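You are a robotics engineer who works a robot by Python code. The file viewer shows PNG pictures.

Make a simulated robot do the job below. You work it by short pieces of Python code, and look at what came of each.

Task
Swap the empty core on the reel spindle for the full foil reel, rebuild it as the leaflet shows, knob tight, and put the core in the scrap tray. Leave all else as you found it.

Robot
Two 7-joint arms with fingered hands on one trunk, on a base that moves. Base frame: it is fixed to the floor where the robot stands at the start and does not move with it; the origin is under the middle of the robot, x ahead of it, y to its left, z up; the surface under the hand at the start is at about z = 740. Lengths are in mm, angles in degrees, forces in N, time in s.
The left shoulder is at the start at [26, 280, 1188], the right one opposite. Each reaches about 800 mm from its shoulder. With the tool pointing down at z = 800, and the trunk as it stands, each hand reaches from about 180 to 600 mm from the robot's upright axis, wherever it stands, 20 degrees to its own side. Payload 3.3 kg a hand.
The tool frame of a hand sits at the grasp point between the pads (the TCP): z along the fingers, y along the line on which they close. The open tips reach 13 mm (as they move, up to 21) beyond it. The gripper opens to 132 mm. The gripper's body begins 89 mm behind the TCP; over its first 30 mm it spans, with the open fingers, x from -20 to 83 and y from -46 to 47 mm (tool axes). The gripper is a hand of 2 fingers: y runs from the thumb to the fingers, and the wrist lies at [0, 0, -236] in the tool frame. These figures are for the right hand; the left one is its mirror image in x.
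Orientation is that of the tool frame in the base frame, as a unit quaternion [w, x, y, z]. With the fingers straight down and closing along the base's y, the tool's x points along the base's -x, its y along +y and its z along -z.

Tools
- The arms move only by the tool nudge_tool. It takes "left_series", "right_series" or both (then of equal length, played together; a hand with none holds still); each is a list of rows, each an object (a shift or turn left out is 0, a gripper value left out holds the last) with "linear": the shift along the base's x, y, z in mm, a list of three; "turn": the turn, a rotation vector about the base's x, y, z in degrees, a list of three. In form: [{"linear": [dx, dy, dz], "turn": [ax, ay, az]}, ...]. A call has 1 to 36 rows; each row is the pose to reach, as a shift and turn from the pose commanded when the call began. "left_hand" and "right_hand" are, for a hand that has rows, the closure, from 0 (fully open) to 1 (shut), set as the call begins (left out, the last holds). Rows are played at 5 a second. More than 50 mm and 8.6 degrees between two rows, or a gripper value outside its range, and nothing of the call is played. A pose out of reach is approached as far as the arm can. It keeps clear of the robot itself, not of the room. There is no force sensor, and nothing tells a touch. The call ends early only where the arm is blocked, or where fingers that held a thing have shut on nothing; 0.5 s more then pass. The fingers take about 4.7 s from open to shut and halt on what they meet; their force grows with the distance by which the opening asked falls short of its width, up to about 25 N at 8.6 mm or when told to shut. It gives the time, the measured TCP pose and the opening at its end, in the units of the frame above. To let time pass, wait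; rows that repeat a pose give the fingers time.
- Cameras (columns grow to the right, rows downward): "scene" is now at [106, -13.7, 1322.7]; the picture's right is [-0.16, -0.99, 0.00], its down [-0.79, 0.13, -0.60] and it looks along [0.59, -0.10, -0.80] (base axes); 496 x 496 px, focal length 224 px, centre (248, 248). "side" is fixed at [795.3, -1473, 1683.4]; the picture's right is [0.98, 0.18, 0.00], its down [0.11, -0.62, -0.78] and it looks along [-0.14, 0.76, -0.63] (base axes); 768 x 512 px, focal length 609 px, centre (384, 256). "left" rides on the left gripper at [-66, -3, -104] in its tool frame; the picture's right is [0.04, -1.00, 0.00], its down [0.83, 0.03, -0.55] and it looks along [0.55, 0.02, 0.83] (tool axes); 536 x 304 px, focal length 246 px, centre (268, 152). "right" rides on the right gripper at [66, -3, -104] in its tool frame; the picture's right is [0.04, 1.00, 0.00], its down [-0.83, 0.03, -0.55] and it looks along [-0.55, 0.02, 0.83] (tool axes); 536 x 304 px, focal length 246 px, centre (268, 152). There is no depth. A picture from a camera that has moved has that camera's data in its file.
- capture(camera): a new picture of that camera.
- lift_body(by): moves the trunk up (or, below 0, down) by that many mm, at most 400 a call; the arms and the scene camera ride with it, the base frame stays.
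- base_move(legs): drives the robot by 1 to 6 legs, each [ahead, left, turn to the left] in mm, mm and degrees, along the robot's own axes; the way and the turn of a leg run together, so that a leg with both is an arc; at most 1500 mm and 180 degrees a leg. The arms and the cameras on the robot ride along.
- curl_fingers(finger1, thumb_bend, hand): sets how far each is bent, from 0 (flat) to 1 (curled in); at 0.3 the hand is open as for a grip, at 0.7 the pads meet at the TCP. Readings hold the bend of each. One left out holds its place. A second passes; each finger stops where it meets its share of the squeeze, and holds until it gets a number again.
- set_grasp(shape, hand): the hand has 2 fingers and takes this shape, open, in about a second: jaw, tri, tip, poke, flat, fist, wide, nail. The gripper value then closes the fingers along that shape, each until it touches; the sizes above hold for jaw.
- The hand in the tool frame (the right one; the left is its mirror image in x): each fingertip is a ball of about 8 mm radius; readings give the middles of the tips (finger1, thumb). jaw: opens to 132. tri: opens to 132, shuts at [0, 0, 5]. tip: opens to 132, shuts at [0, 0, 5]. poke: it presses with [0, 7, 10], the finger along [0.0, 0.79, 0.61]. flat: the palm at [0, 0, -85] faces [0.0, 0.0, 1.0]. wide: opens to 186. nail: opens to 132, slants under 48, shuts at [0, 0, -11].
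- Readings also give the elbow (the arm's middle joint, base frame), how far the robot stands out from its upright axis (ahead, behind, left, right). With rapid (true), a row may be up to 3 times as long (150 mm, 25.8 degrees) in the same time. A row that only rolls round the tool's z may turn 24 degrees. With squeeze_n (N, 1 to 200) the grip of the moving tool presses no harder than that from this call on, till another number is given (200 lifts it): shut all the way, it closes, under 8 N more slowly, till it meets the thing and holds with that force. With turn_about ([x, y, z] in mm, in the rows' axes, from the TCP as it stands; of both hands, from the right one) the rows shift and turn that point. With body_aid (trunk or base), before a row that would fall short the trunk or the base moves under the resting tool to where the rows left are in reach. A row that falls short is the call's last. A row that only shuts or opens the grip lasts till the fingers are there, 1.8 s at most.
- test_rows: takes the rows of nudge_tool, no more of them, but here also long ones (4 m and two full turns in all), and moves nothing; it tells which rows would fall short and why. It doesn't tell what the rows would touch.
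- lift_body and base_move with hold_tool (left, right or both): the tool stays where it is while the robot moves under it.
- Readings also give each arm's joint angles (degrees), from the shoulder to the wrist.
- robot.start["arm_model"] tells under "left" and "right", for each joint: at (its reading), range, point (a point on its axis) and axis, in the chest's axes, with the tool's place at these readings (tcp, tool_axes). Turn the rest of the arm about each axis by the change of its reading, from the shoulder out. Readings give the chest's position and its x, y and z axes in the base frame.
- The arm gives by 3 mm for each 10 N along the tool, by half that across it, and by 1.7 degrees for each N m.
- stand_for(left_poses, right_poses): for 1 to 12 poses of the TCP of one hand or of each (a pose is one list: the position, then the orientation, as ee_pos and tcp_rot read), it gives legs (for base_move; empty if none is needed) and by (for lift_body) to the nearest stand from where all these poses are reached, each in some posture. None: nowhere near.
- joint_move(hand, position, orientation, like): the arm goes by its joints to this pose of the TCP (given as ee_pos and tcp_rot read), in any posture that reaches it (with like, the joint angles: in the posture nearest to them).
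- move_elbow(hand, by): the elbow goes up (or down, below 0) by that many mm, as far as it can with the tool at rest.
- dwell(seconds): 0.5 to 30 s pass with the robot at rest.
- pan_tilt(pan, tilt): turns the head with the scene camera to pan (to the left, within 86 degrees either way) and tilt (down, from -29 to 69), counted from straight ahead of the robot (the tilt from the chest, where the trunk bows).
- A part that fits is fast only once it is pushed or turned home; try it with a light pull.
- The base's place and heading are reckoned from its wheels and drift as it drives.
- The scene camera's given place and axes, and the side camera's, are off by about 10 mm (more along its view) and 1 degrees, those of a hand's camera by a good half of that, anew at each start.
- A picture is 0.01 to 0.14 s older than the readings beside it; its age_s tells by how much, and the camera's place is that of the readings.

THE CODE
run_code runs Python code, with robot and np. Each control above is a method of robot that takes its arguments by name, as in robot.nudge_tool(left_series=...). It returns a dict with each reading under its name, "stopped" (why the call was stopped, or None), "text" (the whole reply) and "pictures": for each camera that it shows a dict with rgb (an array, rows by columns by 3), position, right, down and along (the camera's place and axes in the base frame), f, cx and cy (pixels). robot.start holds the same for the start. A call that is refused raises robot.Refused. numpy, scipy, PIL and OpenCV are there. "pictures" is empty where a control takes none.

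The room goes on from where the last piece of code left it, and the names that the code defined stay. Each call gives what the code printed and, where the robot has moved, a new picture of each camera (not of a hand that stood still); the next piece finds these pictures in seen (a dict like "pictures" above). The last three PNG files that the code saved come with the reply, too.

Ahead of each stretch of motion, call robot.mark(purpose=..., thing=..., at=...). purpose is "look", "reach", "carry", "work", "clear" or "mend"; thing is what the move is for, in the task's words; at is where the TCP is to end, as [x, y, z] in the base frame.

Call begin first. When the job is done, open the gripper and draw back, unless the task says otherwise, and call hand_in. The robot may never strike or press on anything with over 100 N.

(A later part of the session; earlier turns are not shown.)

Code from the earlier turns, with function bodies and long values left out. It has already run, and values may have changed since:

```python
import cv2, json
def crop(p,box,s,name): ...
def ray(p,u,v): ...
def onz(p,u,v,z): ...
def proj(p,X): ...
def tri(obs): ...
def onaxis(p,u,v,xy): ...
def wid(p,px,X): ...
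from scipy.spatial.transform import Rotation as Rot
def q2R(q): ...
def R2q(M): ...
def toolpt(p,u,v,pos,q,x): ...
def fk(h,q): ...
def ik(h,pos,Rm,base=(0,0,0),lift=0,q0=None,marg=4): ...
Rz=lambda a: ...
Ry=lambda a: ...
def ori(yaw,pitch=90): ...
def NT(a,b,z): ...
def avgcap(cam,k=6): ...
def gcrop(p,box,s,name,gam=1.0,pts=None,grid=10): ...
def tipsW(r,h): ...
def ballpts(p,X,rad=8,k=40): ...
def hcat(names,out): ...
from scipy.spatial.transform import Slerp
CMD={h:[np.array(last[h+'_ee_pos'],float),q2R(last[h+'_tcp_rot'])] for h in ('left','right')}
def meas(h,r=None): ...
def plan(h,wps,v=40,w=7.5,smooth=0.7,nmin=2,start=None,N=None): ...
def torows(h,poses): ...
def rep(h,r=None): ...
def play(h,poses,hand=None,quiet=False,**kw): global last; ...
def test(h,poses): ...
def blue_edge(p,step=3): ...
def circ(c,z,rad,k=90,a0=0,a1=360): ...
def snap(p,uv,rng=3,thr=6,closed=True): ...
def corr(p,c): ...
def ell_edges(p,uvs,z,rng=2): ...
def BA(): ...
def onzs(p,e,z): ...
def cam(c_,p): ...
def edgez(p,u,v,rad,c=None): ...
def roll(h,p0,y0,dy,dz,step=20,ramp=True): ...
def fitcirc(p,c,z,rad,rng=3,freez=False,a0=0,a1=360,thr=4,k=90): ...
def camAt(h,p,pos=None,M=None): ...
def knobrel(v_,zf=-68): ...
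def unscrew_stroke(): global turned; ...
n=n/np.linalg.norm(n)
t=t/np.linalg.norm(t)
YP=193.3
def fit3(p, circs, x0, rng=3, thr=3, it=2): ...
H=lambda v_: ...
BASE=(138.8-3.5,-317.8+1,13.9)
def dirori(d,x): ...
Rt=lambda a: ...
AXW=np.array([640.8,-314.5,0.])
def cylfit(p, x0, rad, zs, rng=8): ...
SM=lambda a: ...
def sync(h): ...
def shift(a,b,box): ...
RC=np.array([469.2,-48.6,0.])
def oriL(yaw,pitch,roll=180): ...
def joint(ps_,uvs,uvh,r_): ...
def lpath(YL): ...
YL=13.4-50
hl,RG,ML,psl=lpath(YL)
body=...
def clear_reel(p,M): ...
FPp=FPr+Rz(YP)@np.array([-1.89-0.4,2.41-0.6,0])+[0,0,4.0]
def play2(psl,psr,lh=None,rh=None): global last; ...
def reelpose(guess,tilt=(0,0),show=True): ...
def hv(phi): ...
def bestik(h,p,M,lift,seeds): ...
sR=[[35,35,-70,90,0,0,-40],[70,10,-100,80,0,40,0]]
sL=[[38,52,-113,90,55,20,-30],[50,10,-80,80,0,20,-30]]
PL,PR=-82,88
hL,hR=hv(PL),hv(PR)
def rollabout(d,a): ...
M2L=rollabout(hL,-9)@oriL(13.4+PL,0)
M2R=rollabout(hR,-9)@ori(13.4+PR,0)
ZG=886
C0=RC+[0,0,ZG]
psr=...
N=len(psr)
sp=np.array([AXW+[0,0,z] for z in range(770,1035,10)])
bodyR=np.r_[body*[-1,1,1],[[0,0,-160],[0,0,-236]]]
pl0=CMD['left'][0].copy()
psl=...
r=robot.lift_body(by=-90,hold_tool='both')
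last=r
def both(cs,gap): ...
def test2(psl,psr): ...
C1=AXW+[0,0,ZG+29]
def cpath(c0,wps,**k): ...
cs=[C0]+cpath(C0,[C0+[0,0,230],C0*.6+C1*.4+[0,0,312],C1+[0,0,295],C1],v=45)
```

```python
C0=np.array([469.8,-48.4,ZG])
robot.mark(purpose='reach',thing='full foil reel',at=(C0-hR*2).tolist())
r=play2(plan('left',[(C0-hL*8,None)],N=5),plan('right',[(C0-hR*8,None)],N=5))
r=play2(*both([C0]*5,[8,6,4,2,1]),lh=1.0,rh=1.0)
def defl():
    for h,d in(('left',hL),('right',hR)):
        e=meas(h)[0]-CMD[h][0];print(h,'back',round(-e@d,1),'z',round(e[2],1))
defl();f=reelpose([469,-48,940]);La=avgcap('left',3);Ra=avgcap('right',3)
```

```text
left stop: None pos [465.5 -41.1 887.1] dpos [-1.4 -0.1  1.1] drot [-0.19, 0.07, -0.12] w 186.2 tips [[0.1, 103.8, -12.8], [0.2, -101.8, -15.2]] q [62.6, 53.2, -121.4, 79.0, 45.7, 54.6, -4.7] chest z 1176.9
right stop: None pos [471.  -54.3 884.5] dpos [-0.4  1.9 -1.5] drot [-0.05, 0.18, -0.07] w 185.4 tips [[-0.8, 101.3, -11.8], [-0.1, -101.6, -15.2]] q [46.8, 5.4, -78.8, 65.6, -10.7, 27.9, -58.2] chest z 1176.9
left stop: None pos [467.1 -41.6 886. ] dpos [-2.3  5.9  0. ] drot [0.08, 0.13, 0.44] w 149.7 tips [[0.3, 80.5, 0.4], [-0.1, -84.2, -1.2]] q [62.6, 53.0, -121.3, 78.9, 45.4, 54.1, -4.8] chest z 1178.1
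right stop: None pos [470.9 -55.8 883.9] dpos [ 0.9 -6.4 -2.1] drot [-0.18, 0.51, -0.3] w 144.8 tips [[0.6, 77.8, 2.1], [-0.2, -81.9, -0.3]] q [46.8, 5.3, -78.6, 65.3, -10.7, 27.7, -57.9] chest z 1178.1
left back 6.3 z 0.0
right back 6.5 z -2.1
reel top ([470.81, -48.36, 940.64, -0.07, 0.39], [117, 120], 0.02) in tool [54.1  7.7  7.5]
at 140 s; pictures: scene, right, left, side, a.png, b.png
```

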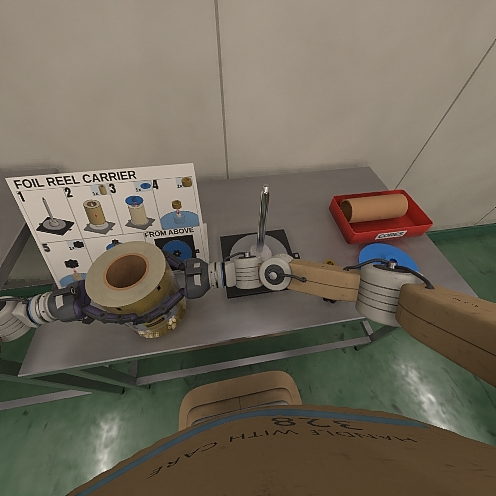

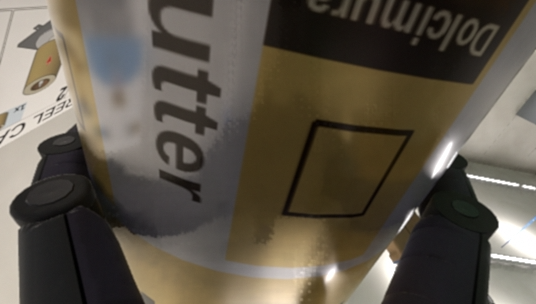

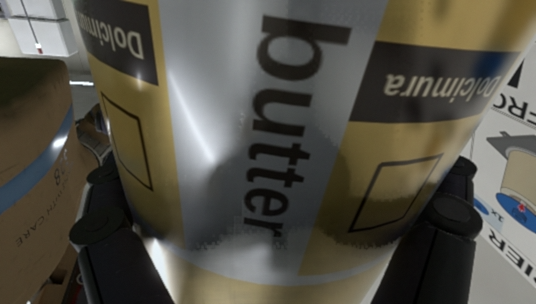

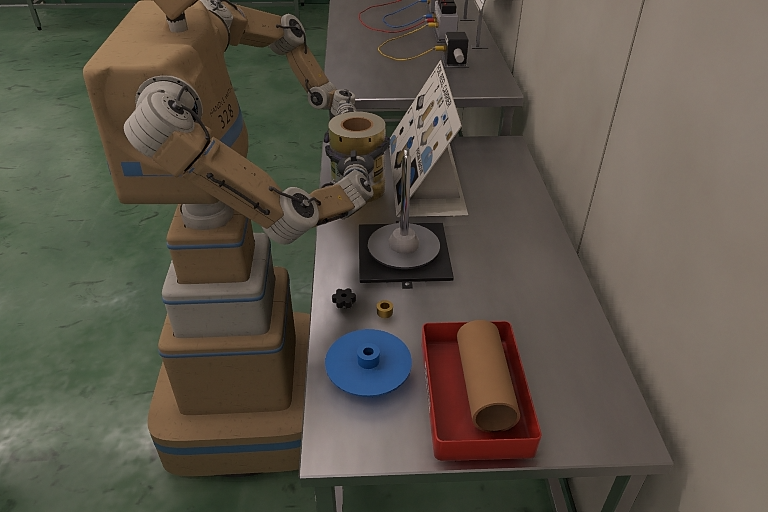

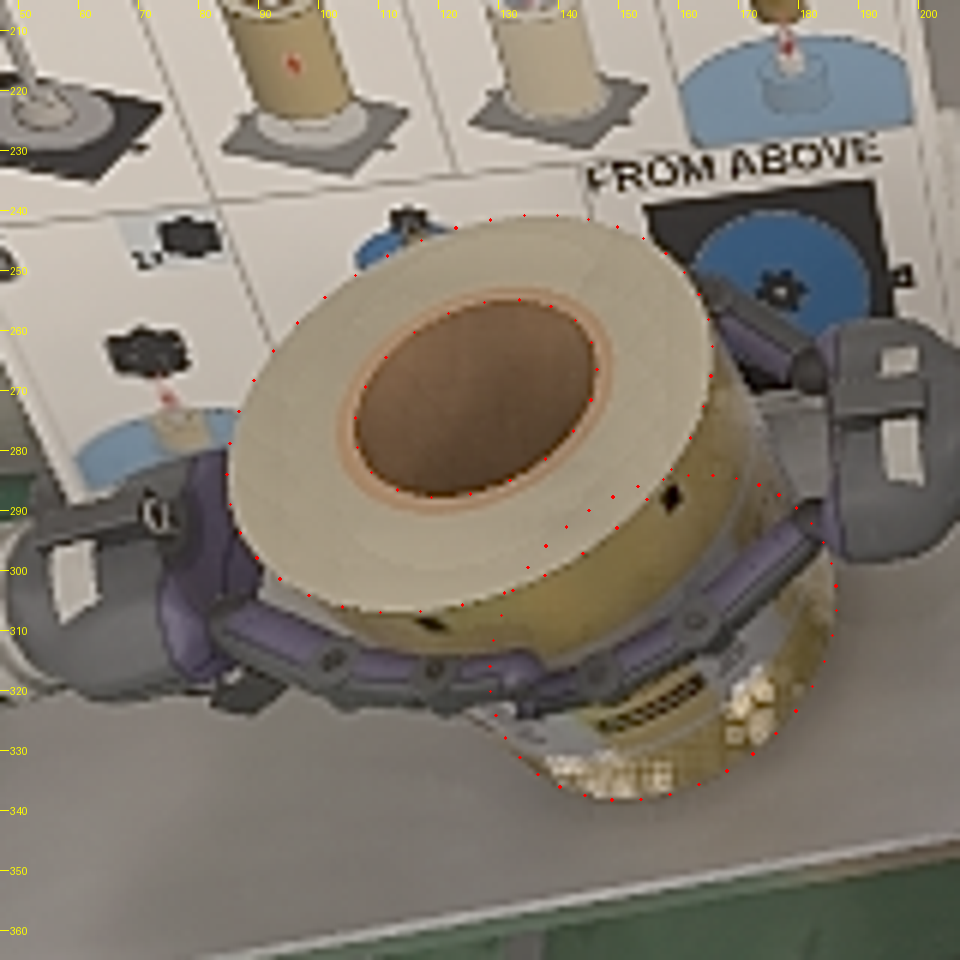

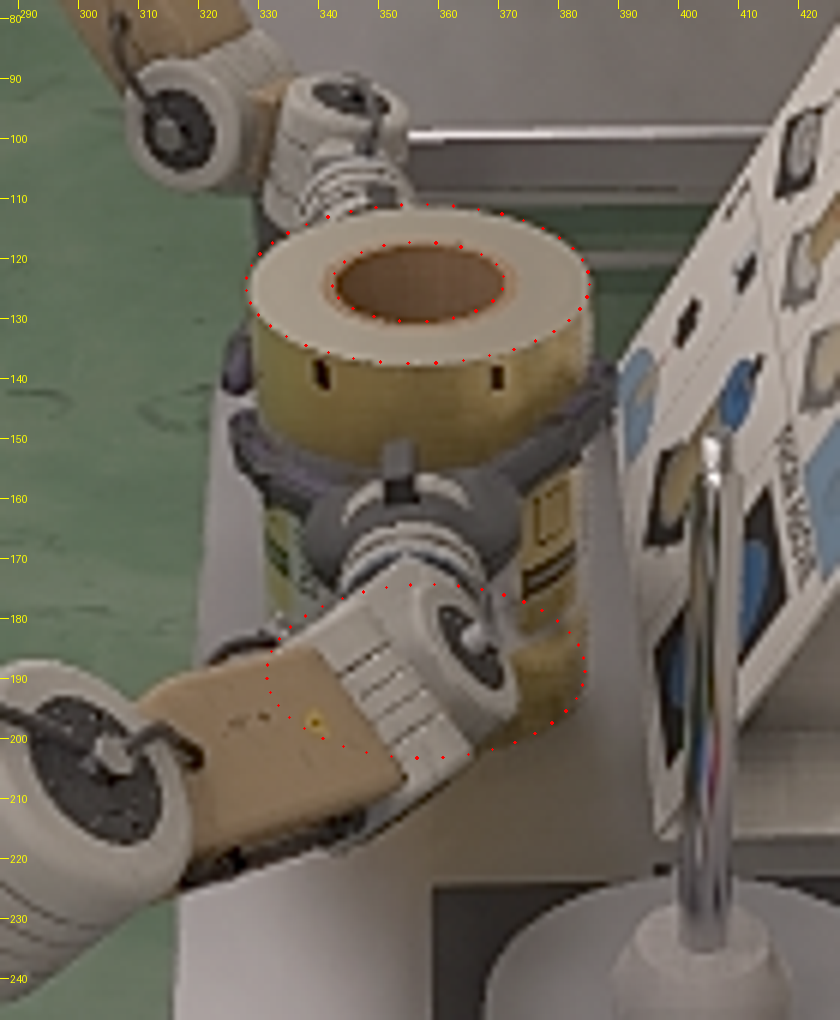

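```python
robot.mark(purpose='carry',thing='full foil reel',at=C1.tolist())
GAP=-2.0
r=play2(*both([C0+[0,0,d] for d in (0,1.5,5,10,15,18)],[-1.5,GAP,GAP,GAP,GAP,GAP]))
defl();f=reelpose([470,-48,955]);Lb=avgcap('left',3);Rb=avgcap('right',3)
def tmatch(a,b,box):
    A=cv2.cvtColor(a['rgb'],cv2.COLOR_RGB2GRAY);B=cv2.cvtColor(b['rgb'],cv2.COLOR_RGB2GRAY)
    m=cv2.matchTemplate(B,A[box[1]:box[3],box[0]:box[2]],cv2.TM_CCOEFF_NORMED);_,v,_,l=cv2.minMaxLoc(m);return l[0]-box[0],l[1]-box[1],round(v,2)
def slip():
    l_,r_=avgcap('left',2),avgcap('right',2);print('slip px',tmatch(La,l_,(240,70,335,200)),tmatch(Ra,r_,(135,60,225,205)))
slip()
```

```text
left stop: None pos [468.9 -43.  900.8] dpos [-1.6  7.3 -3.2] drot [-0.15, 0.21, 0.71] w 152.8 tips [[0.3, 80.5, 0.4], [-0.1, -87.8, -4.2]] q [66.3, 55.2, -123.4, 84.0, 43.3, 51.8, -6.3] chest z 1177.8
right stop: None pos [472.3 -53.2 894.2] dpos [ 2.9 -6.8 -9.8] drot [-0.55, 0.65, -0.85] w 143.7 tips [[0.6, 77.8, 2.1], [-0.2, -81.9, -0.3]] q [47.2, 6.4, -77.9, 69.2, -11.2, 24.5, -56.9] chest z 1177.8
left back 7.4 z -3.2
right back 7.2 z -9.8
reel top ([472.22, -46.76, 950.44, 0.5, 0.64], [115, 120], 0.01) in tool [49.3  6.3  4.8]
slip px (11, -2, 0.81) (1, -12, 0.92)
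at 141 s; pictures: scene, right, left, side, a.png, b.png
```

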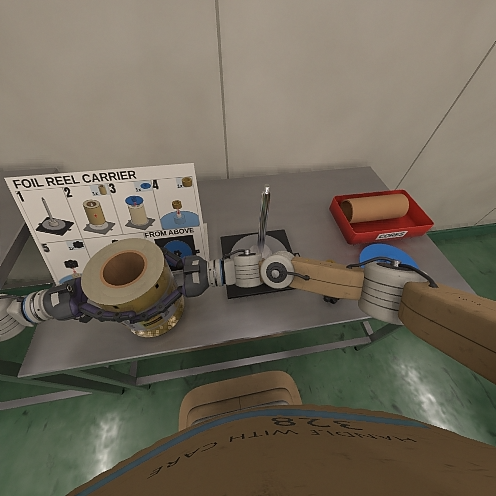

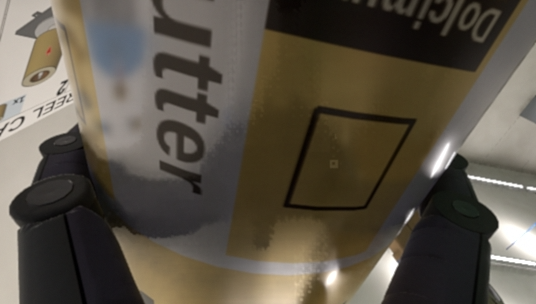

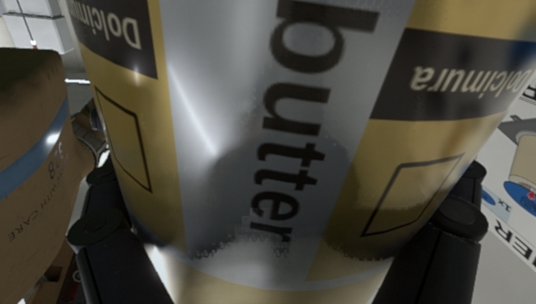

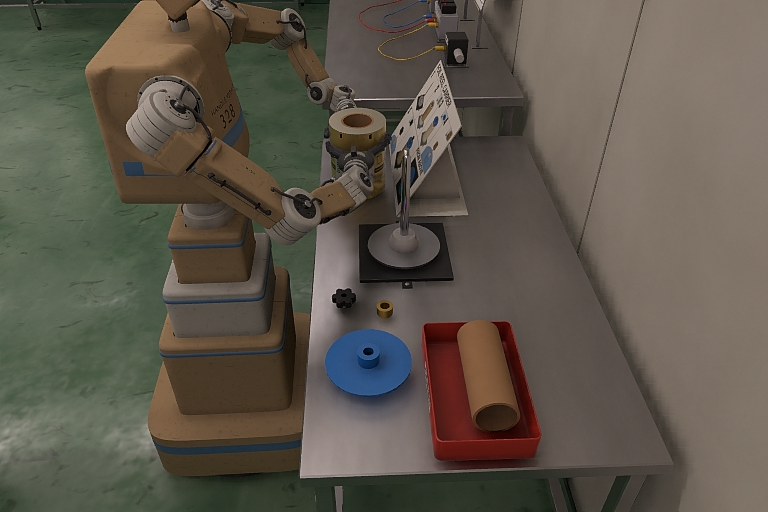

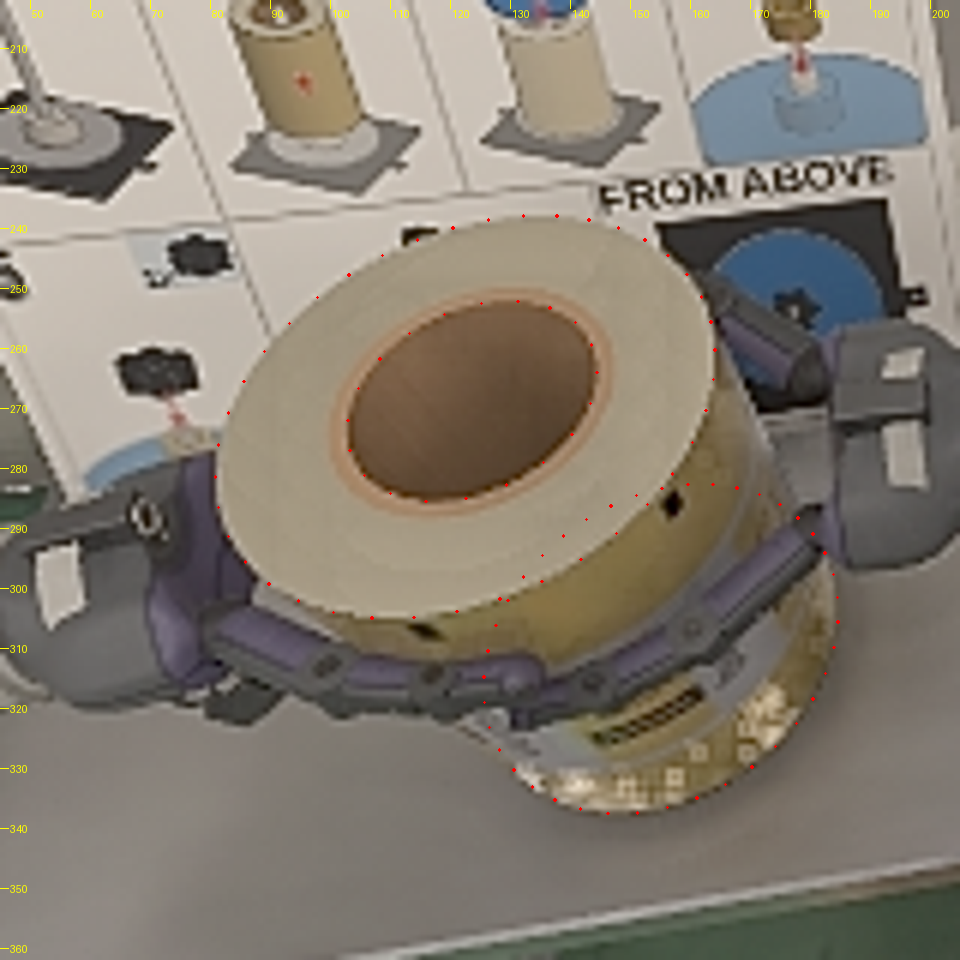

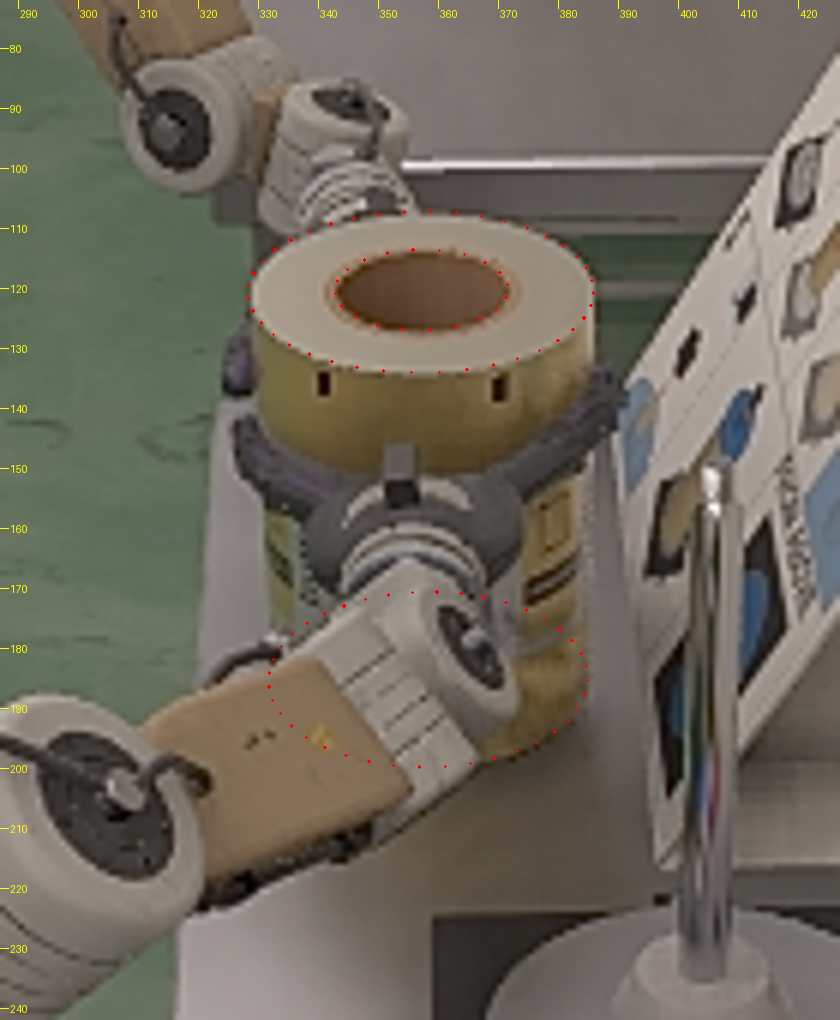

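```python
La,Ra=avgcap('left',2),avgcap('right',2)
r=play2(*both([C0+[0,0,d] for d in (21,28,37,46,51,53)],GAP))
defl();f=reelpose([472,-47,985]);slip()
```

```text
left stop: None pos [469.5 -41.9 935.5] dpos [-1.   8.4 -3.5] drot [-0.06, 0.17, 0.99] w 152.8 tips [[0.3, 80.5, 0.4], [-0.1, -87.8, -4.2]] q [74.0, 59.5, -125.8, 92.0, 38.4, 49.6, -7.4] chest z 1177.8
right stop: None pos [472.4 -52.7 930.5] dpos [ 3.  -6.3 -8.5] drot [-0.57, 0.65, -0.62] w 143.7 tips [[0.6, 77.8, 2.1], [0.6, -81.6, -0.1]] q [49.2, 8.5, -75.9, 76.5, -12.9, 19.2, -53.9] chest z 1177.8
left back 8.2 z -3.5
right back 6.7 z -8.5
reel top ([472.7, -46.43, 985.18, 1.05, 0.7], [113, 120], 0.01) in tool [49.2  6.7  5.4]
slip px (0, 0, 0.99) (0, -2, 0.99)
at 143 s; pictures: scene, right, left, side, a.png, b.png
```

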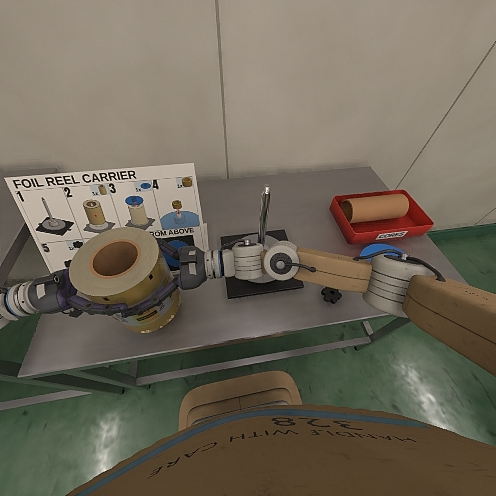

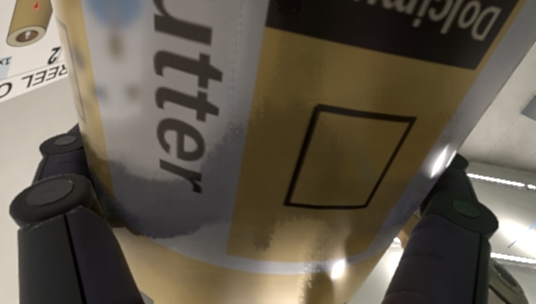

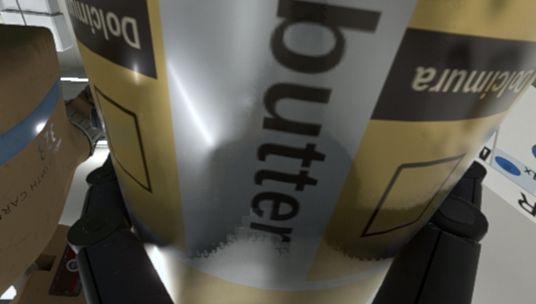

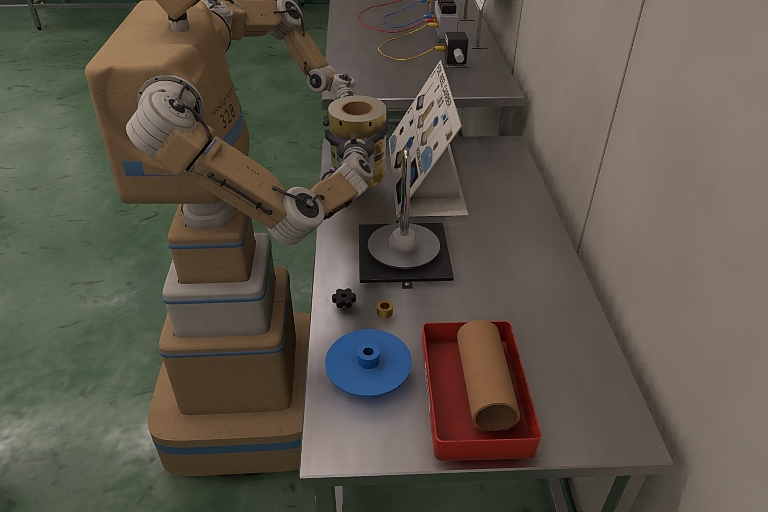

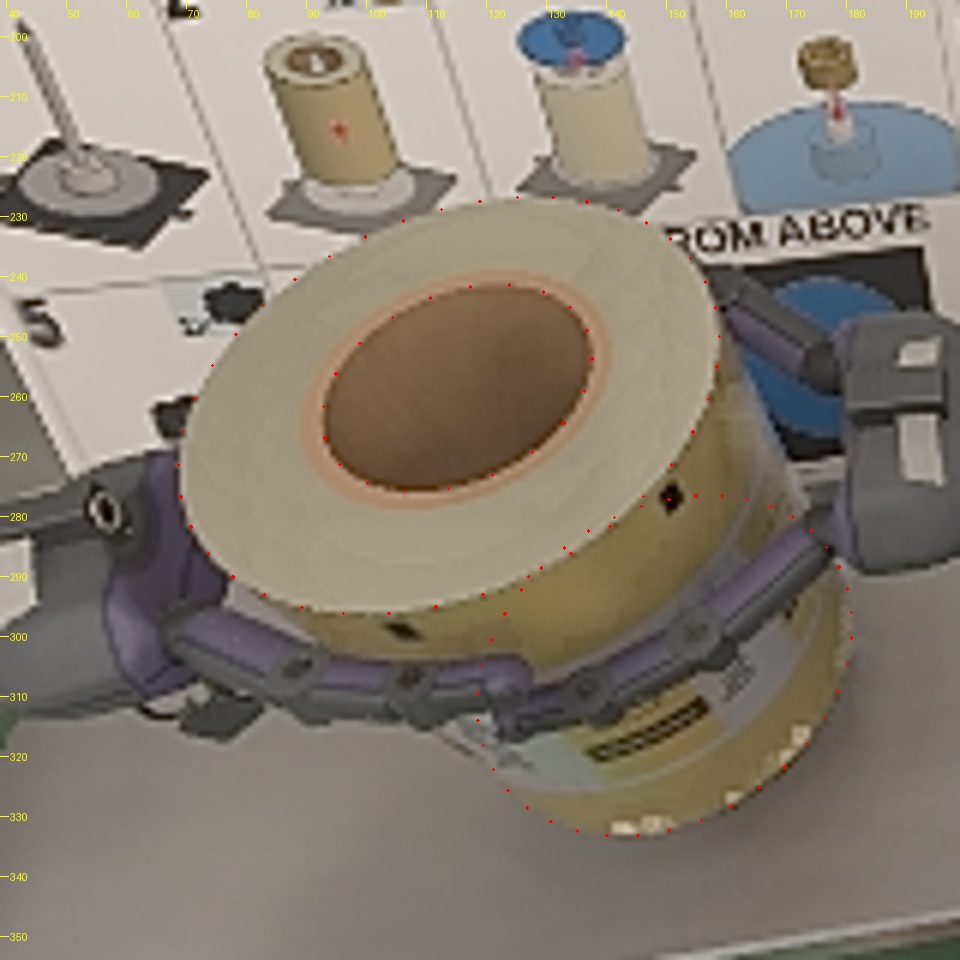

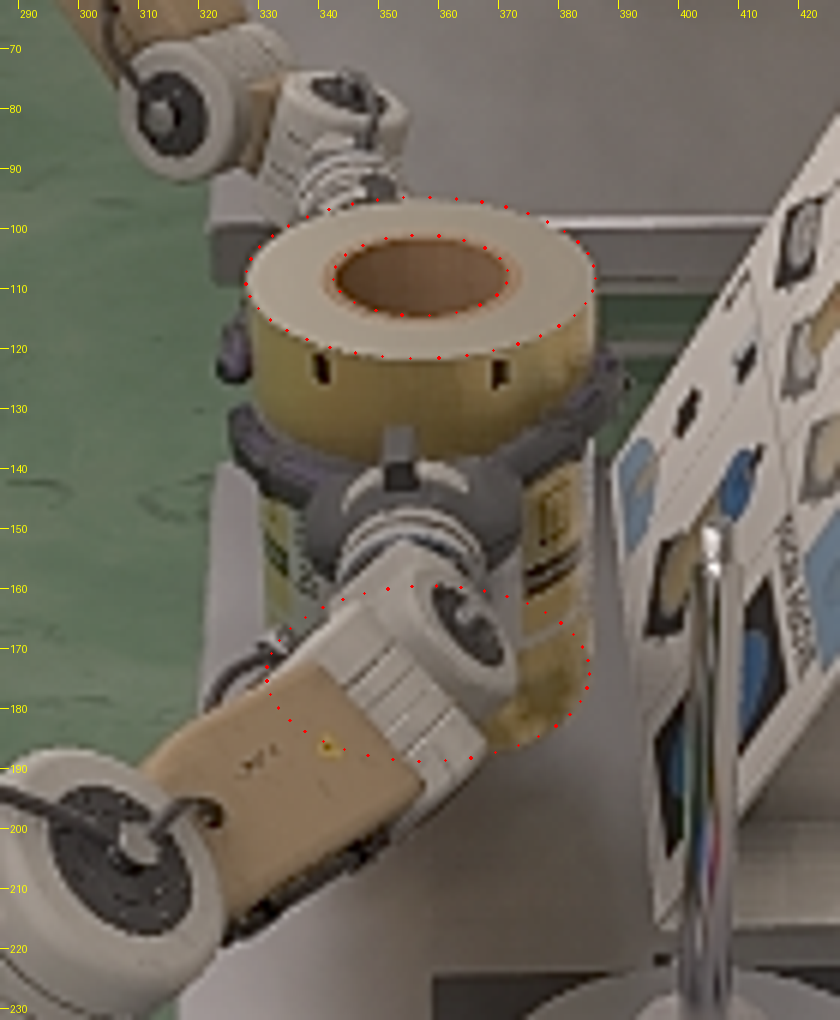

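```python
Cn=C0+[0,0,53];CH=np.array([AXW[0]-1,AXW[1]-3.5,1213.])
mid=C0*.5+CH*.5;mid[2]=1213
cs=cpath(Cn,[C0+[0,0,215],mid,CH],v=23,smooth=1.6);print(len(cs))
print([ (int(np.linalg.norm(c[:2]-AXW[:2])),int(c[2]-154)) for c in cs])
r=play2(*both(cs,GAP))
defl();slip()
S10=cam('scene',avgcap('scene',3));D10=cam('side',avgcap('side',3))
P_=np.r_[circ(AXW,1259,75,40),circ(AXW,1059,75,40)]
gcrop(S10,(190,20,340,260),4,'a.png',0.7,proj(S10,P_));gcrop(D10,(345,10,465,190),5,'b.png',0.7,proj(D10,P_))
```

```text
25
[(316, 792), (316, 808), (316, 830), (316, 852), (316, 875), (315, 896), (312, 917), (306, 937), (295, 954), (281, 968), (264, 982), (246, 995), (228, 1008), (210, 1021), (191, 1033), (172, 1043), (152, 1051), (131, 1055), (109, 1057), (87, 1058), (65, 1058), (43, 1058), (20, 1058), (5, 1059), (3, 1059)]
left stop: None pos [ 642.5 -315.2 1209.6] dpos [ 2.   4.7 -3.4] drot [-0.07, 0.16, 0.86] w 152.9 tips [[0.4, 82.9, -0.6], [-0.9, -88.1, -2.8]] q [103.1, 18.5, -102.3, 84.2, 11.0, 15.8, 20.9] chest z 1177.2
right stop: None pos [ 645.1 -323.9 1207.2] dpos [ 5.7 -7.9 -5.8] drot [-0.18, 0.98, -0.88] w 143.8 tips [[0.6, 77.8, 2.1], [0.6, -81.6, -0.1]] q [79.5, 45.4, -52.9, 80.9, -42.2, 49.4, -28.4] chest z 1177.2
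left back 3.6 z -3.4
right back 8.8 z -5.8
slip px (0, -10, 0.85) (-7, 8, 0.93)
at 149 s; pictures: scene, right, left, side, a.png, b.png
```

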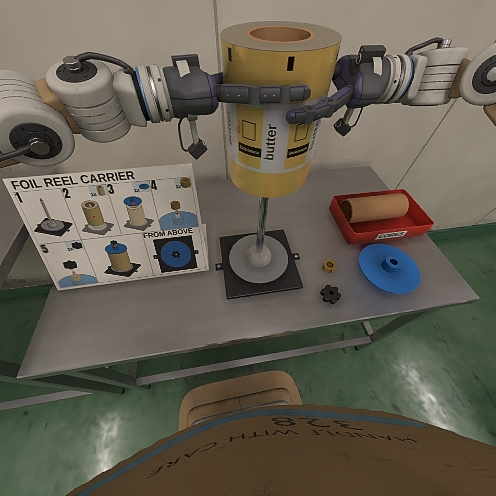

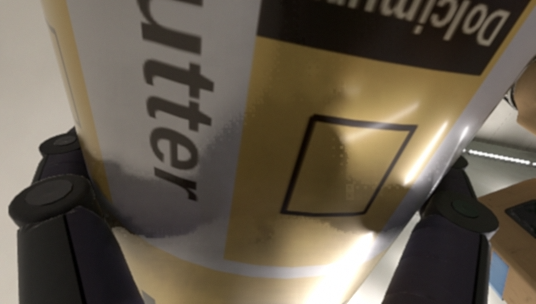

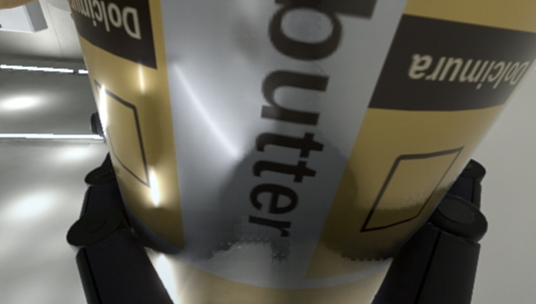

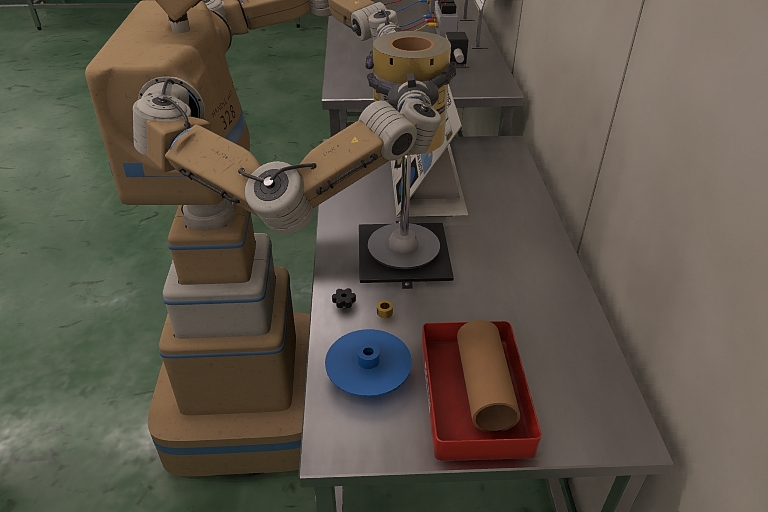

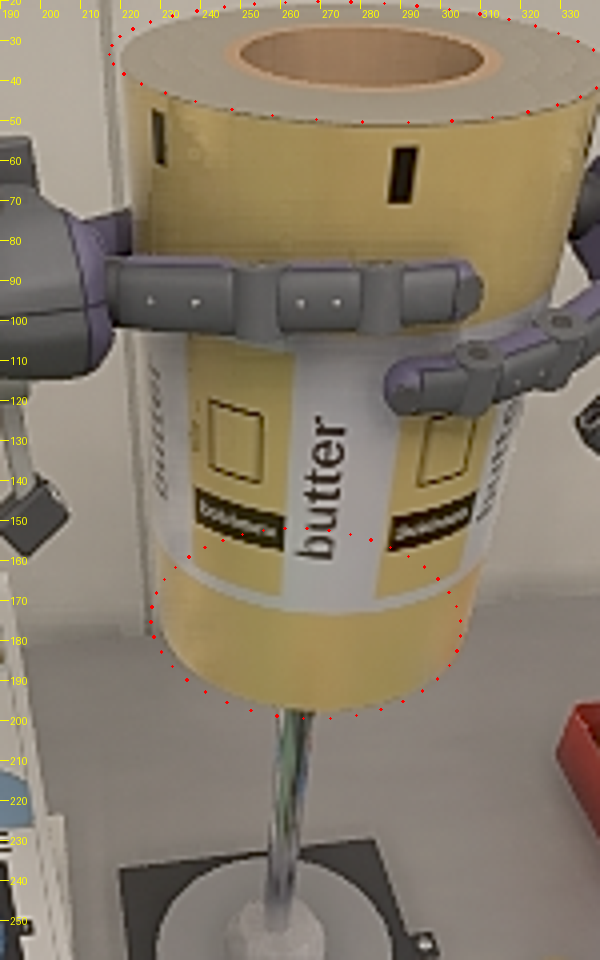

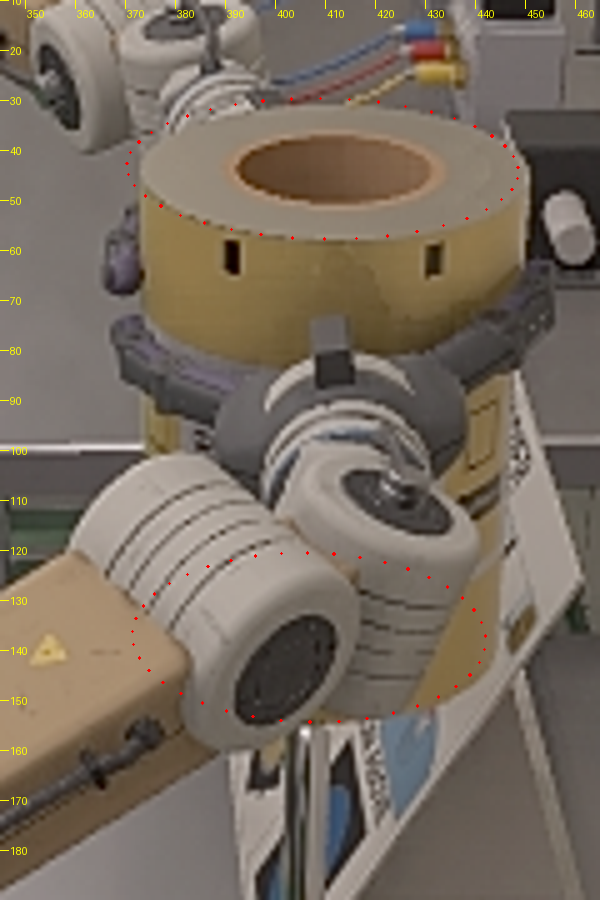

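```python
GAP=-3.0
C2=CH+[-4,2,0];C2[2]=966
cs=cpath(CH,[np.r_[C2[:2],1185],C2],v=22,smooth=0.5)
r=play2(*both(cs,GAP))
defl();slip();f=reelpose([641,-314,1012])
```

```text
left stop: None pos [ 638.8 -312.8  961.5] dpos [ 1.9  6.  -4.5] drot [0.01, 0.01, 0.81] w 153.0 tips [[-0.3, 83.6, 0.3], [0.8, -86.7, -2.7]] q [72.3, 11.1, -110.5, 65.3, 26.1, 25.7, 0.2] chest z 1176.7
right stop: None pos [ 640.9 -324.1  956.3] dpos [  5.7 -11.   -9.7] drot [-0.39, 0.96, -1.12] w 143.7 tips [[0.6, 77.8, 2.1], [-0.5, -82.1, 0.0]] q [59.3, 39.8, -69.2, 65.4, -30.3, 59.3, -54.8] chest z 1176.7
left back 4.9 z -4.5
right back 11.9 z -9.7
slip px (-4, -11, 0.87) (-10, 4, 0.94)
reel top ([641.9, -314.92, 1009.53, -0.07, -0.06], [117, 120], 0.02) in tool [47.8  5.5  3.1]
at 152 s; pictures: scene, right, left, side, a.png, b.png
```

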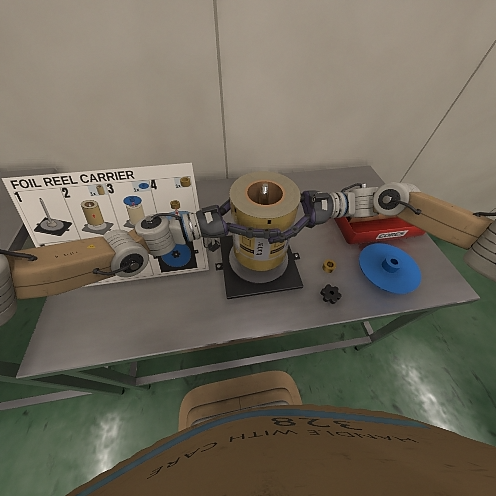

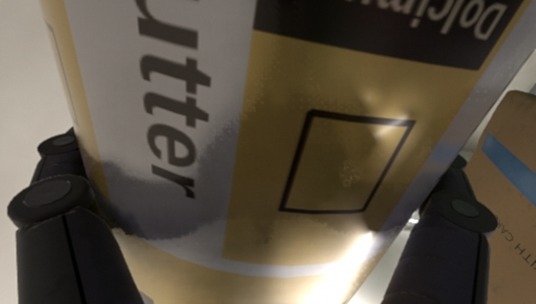

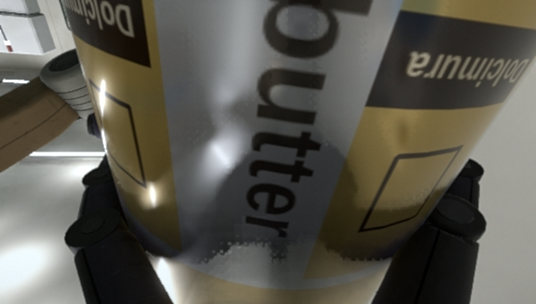

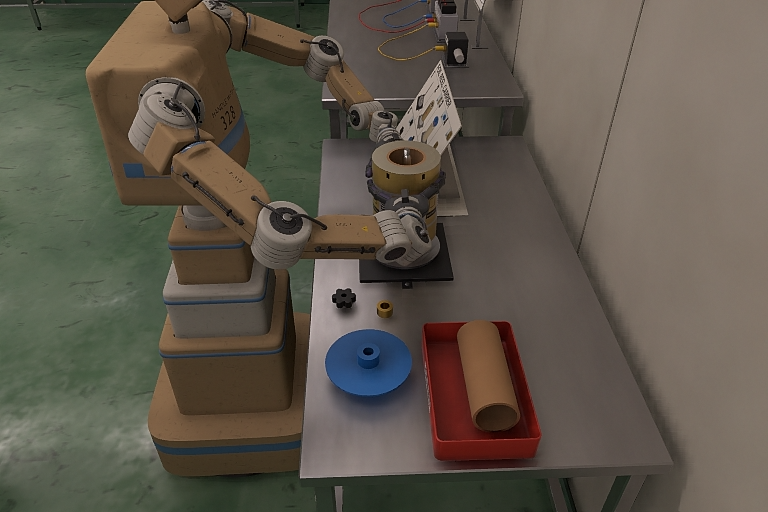

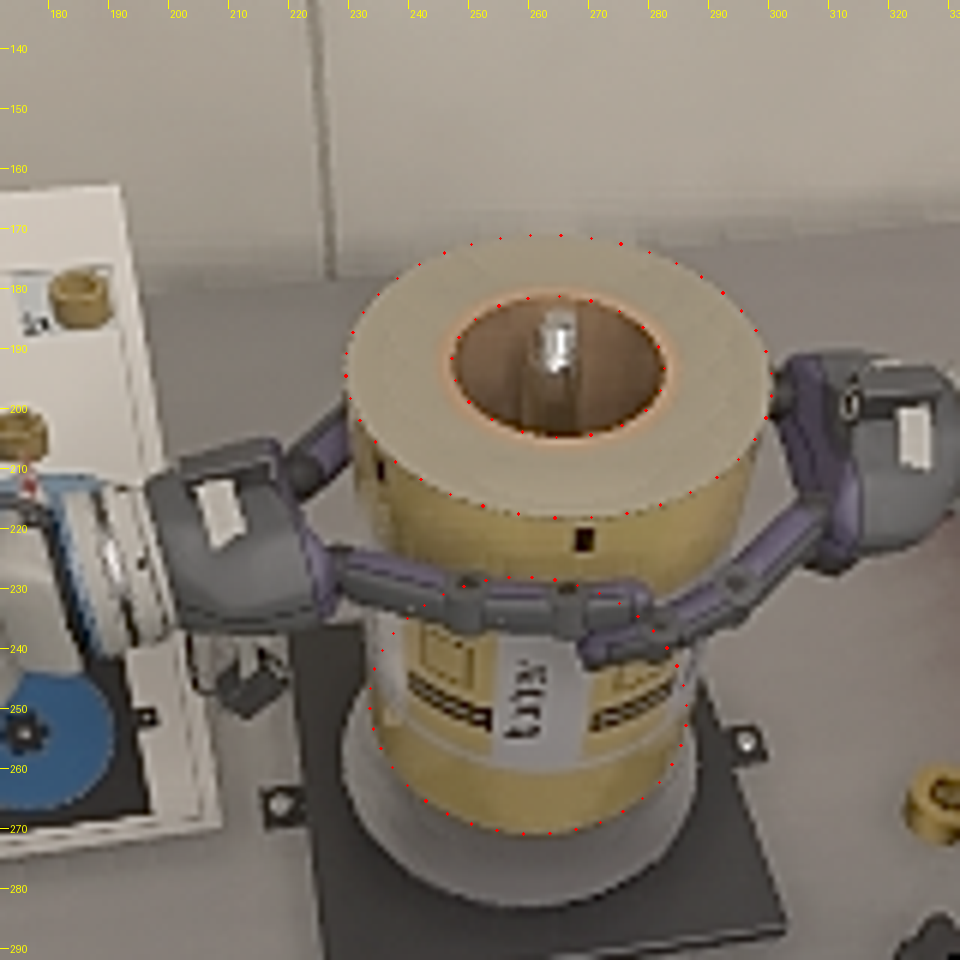

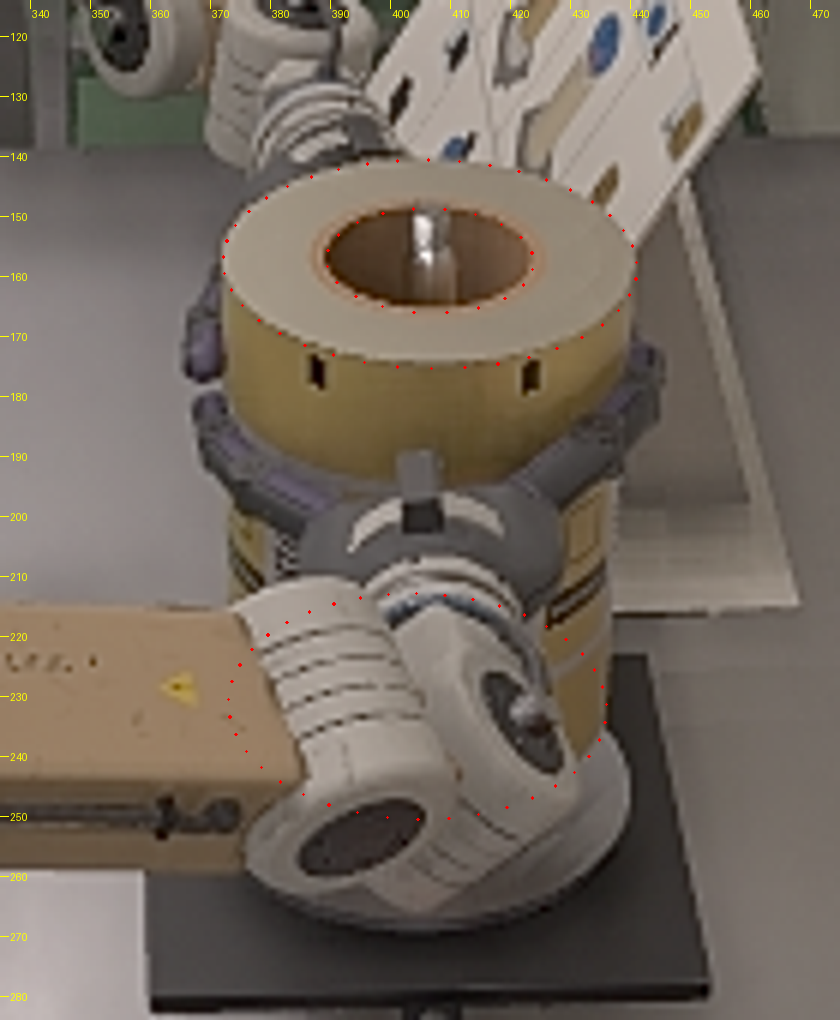

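```python
C3=C2+[0,0,-46]
r=play2(*both([C2+[0,0,-d] for d in (4,13,23,32,38,42,45,46)],GAP))
defl();f=reelpose([641,-314,970])
```

```text
left stop: None pos [ 640.1 -312.6  917.9] dpos [ 3.2  6.2 -2.1] drot [0.24, 0.05, 0.8] w 152.9 tips [[-0.3, 83.6, 0.3], [0.8, -86.7, -2.7]] q [65.7, 7.3, -109.4, 54.7, 27.3, 31.8, -1.8] chest z 1177.3
right stop: None pos [ 639.6 -322.8  915.1] dpos [ 4.4 -9.7 -4.9] drot [-0.31, 1.08, -0.88] w 143.6 tips [[-0.1, 76.8, 2.5], [0.4, -81.9, -0.5]] q [58.4, 35.1, -75.0, 55.0, -27.5, 65.5, -58.6] chest z 1177.3
left back 4.6 z -2.1
right back 10.4 z -4.9
reel top ([641.98, -314.86, 966.89, 0.05, 0.47], [117, 115], 0.02) in tool [48.5  6.8  2.6]
at 154 s; pictures: scene, right, left, side, a.png, b.png
```

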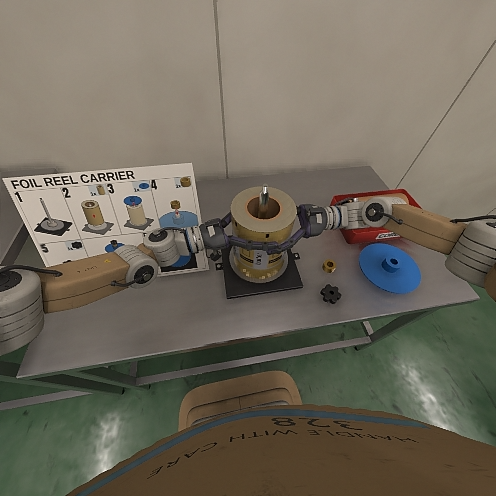

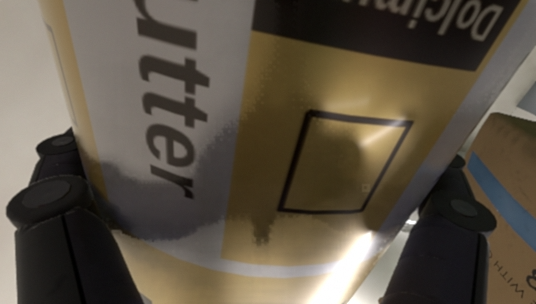

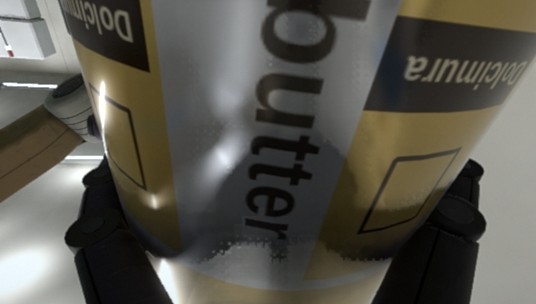

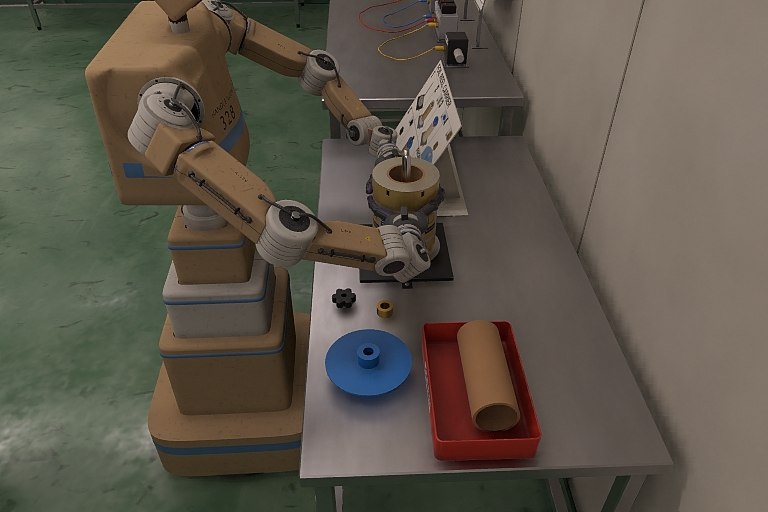

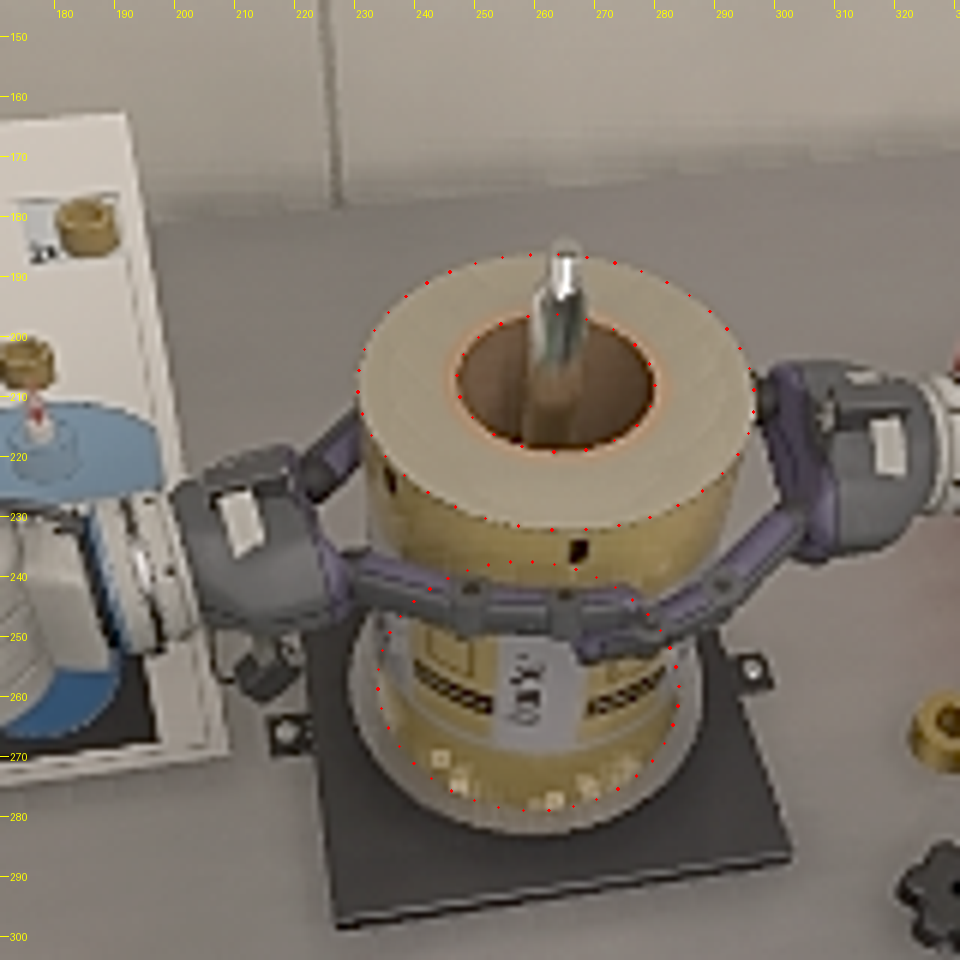

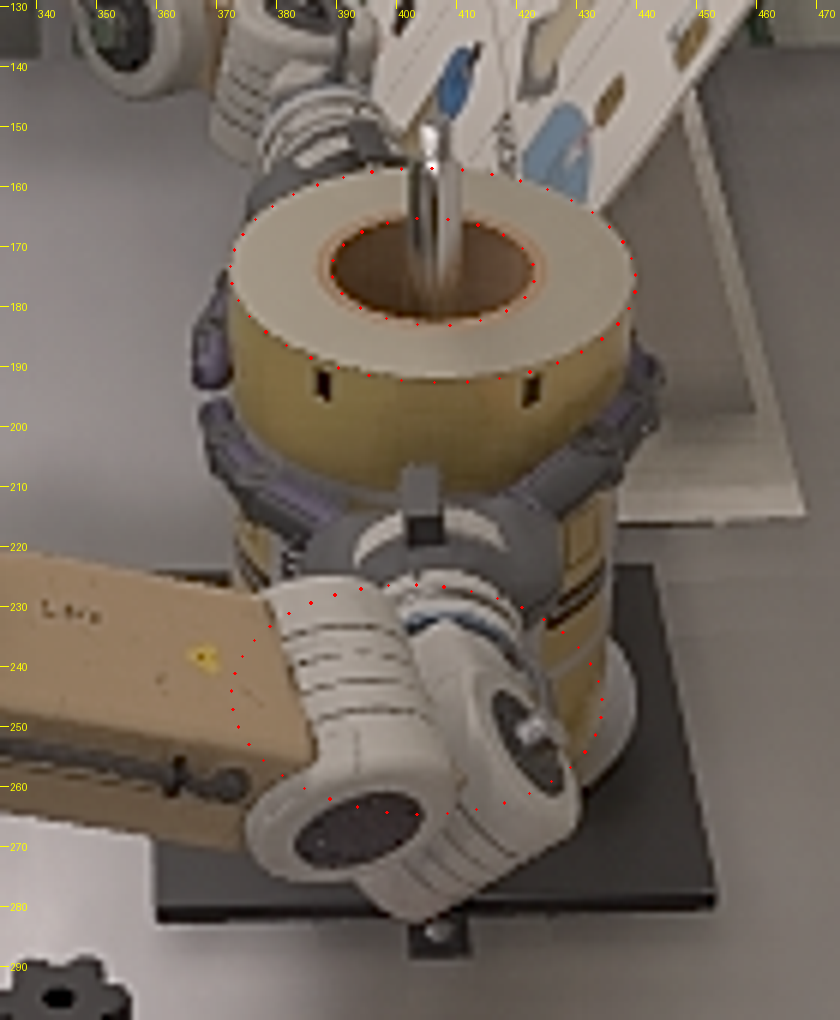

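```python
LREST=NT(430,200,935)
robot.mark(purpose='clear',thing='full foil reel',at=LREST.tolist())
C4=C3+[3,-1,-3.5]
r=play2(*both([C3+[1,0,-2.5],C3+[2,-1,-3.5],C4,C4,C4],[1,6,11,17,24]),lh=0.0,rh=0.0)
if last['left_width']>170 and last['right_width']>165:
    pr1=plan('right',[(C4-hR*115+[0,0,4],rollabout(hR,-5)@ori(13.4+PR+4,10))],N=5)
    pl1=plan('left',[(C4-hL*120-n*15+[0,0,6],None)],N=5)
    # keep the speed up at the hand-over to the next call
    pr1=[(CMD['right'][0]+(pr1[-1][0]-CMD['right'][0])*a,Slerp([0,1],Rot.from_matrix([M2R,pr1[-1][1]]))(a).as_matrix()) for a in (.15,.4,.7,1)]
    pl1=[(CMD['left'][0]+(pl1[-1][0]-CMD['left'][0])*a,M2L) for a in (.15,.4,.7,1)]
    pr2=plan('right',[(NT(500,700,905),ori(145,52)),(FPp+[0,0,62],ori(YP-4,88)),(FPp+[0,0,32],ori(YP))],v=33,w=7.8,start=pr1[-1])[1:]
    pl2=plan('left',[(LREST,None)],start=pl1[-1],N=9)[1:];pl2+=[pl2[-1]]*(len(pr2)-len(pl2))
    pr=pr1+pr2;pl=pl1+pl2
    print([round(float(np.degrees(Rot.from_matrix(a[1]@b[1].T).magnitude())),1) for a,b in zip(pr[1:],pr[:-1])])
    test2(pl,pr)
```

```text
left stop: None pos [ 631.5 -294.9  916.9] dpos [ 1.5 -0.2  0.4] drot [-0.03, 0.16, -0.07] w 184.9 tips [[-0.4, 101.2, -11.6], [-0.3, -101.3, -14.9]] q [65.6, 10.4, -109.5, 56.9, 27.8, 33.6, -2.1] chest z 1176.6
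right stop: None pos [ 645.5 -338.5  916.2] dpos [ 2.   2.  -0.3] drot [0.11, 0.13, 0.12] w 184.8 tips [[-0.5, 101.1, -12.0], [-0.4, -101.1, -15.1]] q [60.3, 35.1, -78.3, 50.8, -26.7, 70.8, -59.5] chest z 1176.6
[2.8, 3.4, 3.4, 7.7, 7.4, 7.4, 7.4, 7.4, 7.4, 7.3, 7.1, 7.3, 7.4, 7.4, 7.4, 7.4, 7.4, 6.7, 3.9, 1.7]
right hand would fall short: row 15, 16, 17, 18, 19, 20, 21 (row 15: joint 3, 5, 6 at its end (1 is at the shoulder); short by 7.0 mm and 3.0 degrees; another posture of the arm reaches the last pose; with body_aid the robot looks for a place from which the rows are in reach)
left fingertips at the last pose, as now bent (base frame): [[367.0, -120.0, 951.0], [551.0, -44.0, 920.0]]
right fingertips at the last pose, as now bent (base frame): [[654.0, -795.0, 836.0], [607.0, -598.0, 839.0]]
at 156 s; pictures: scene, right, left, side
```

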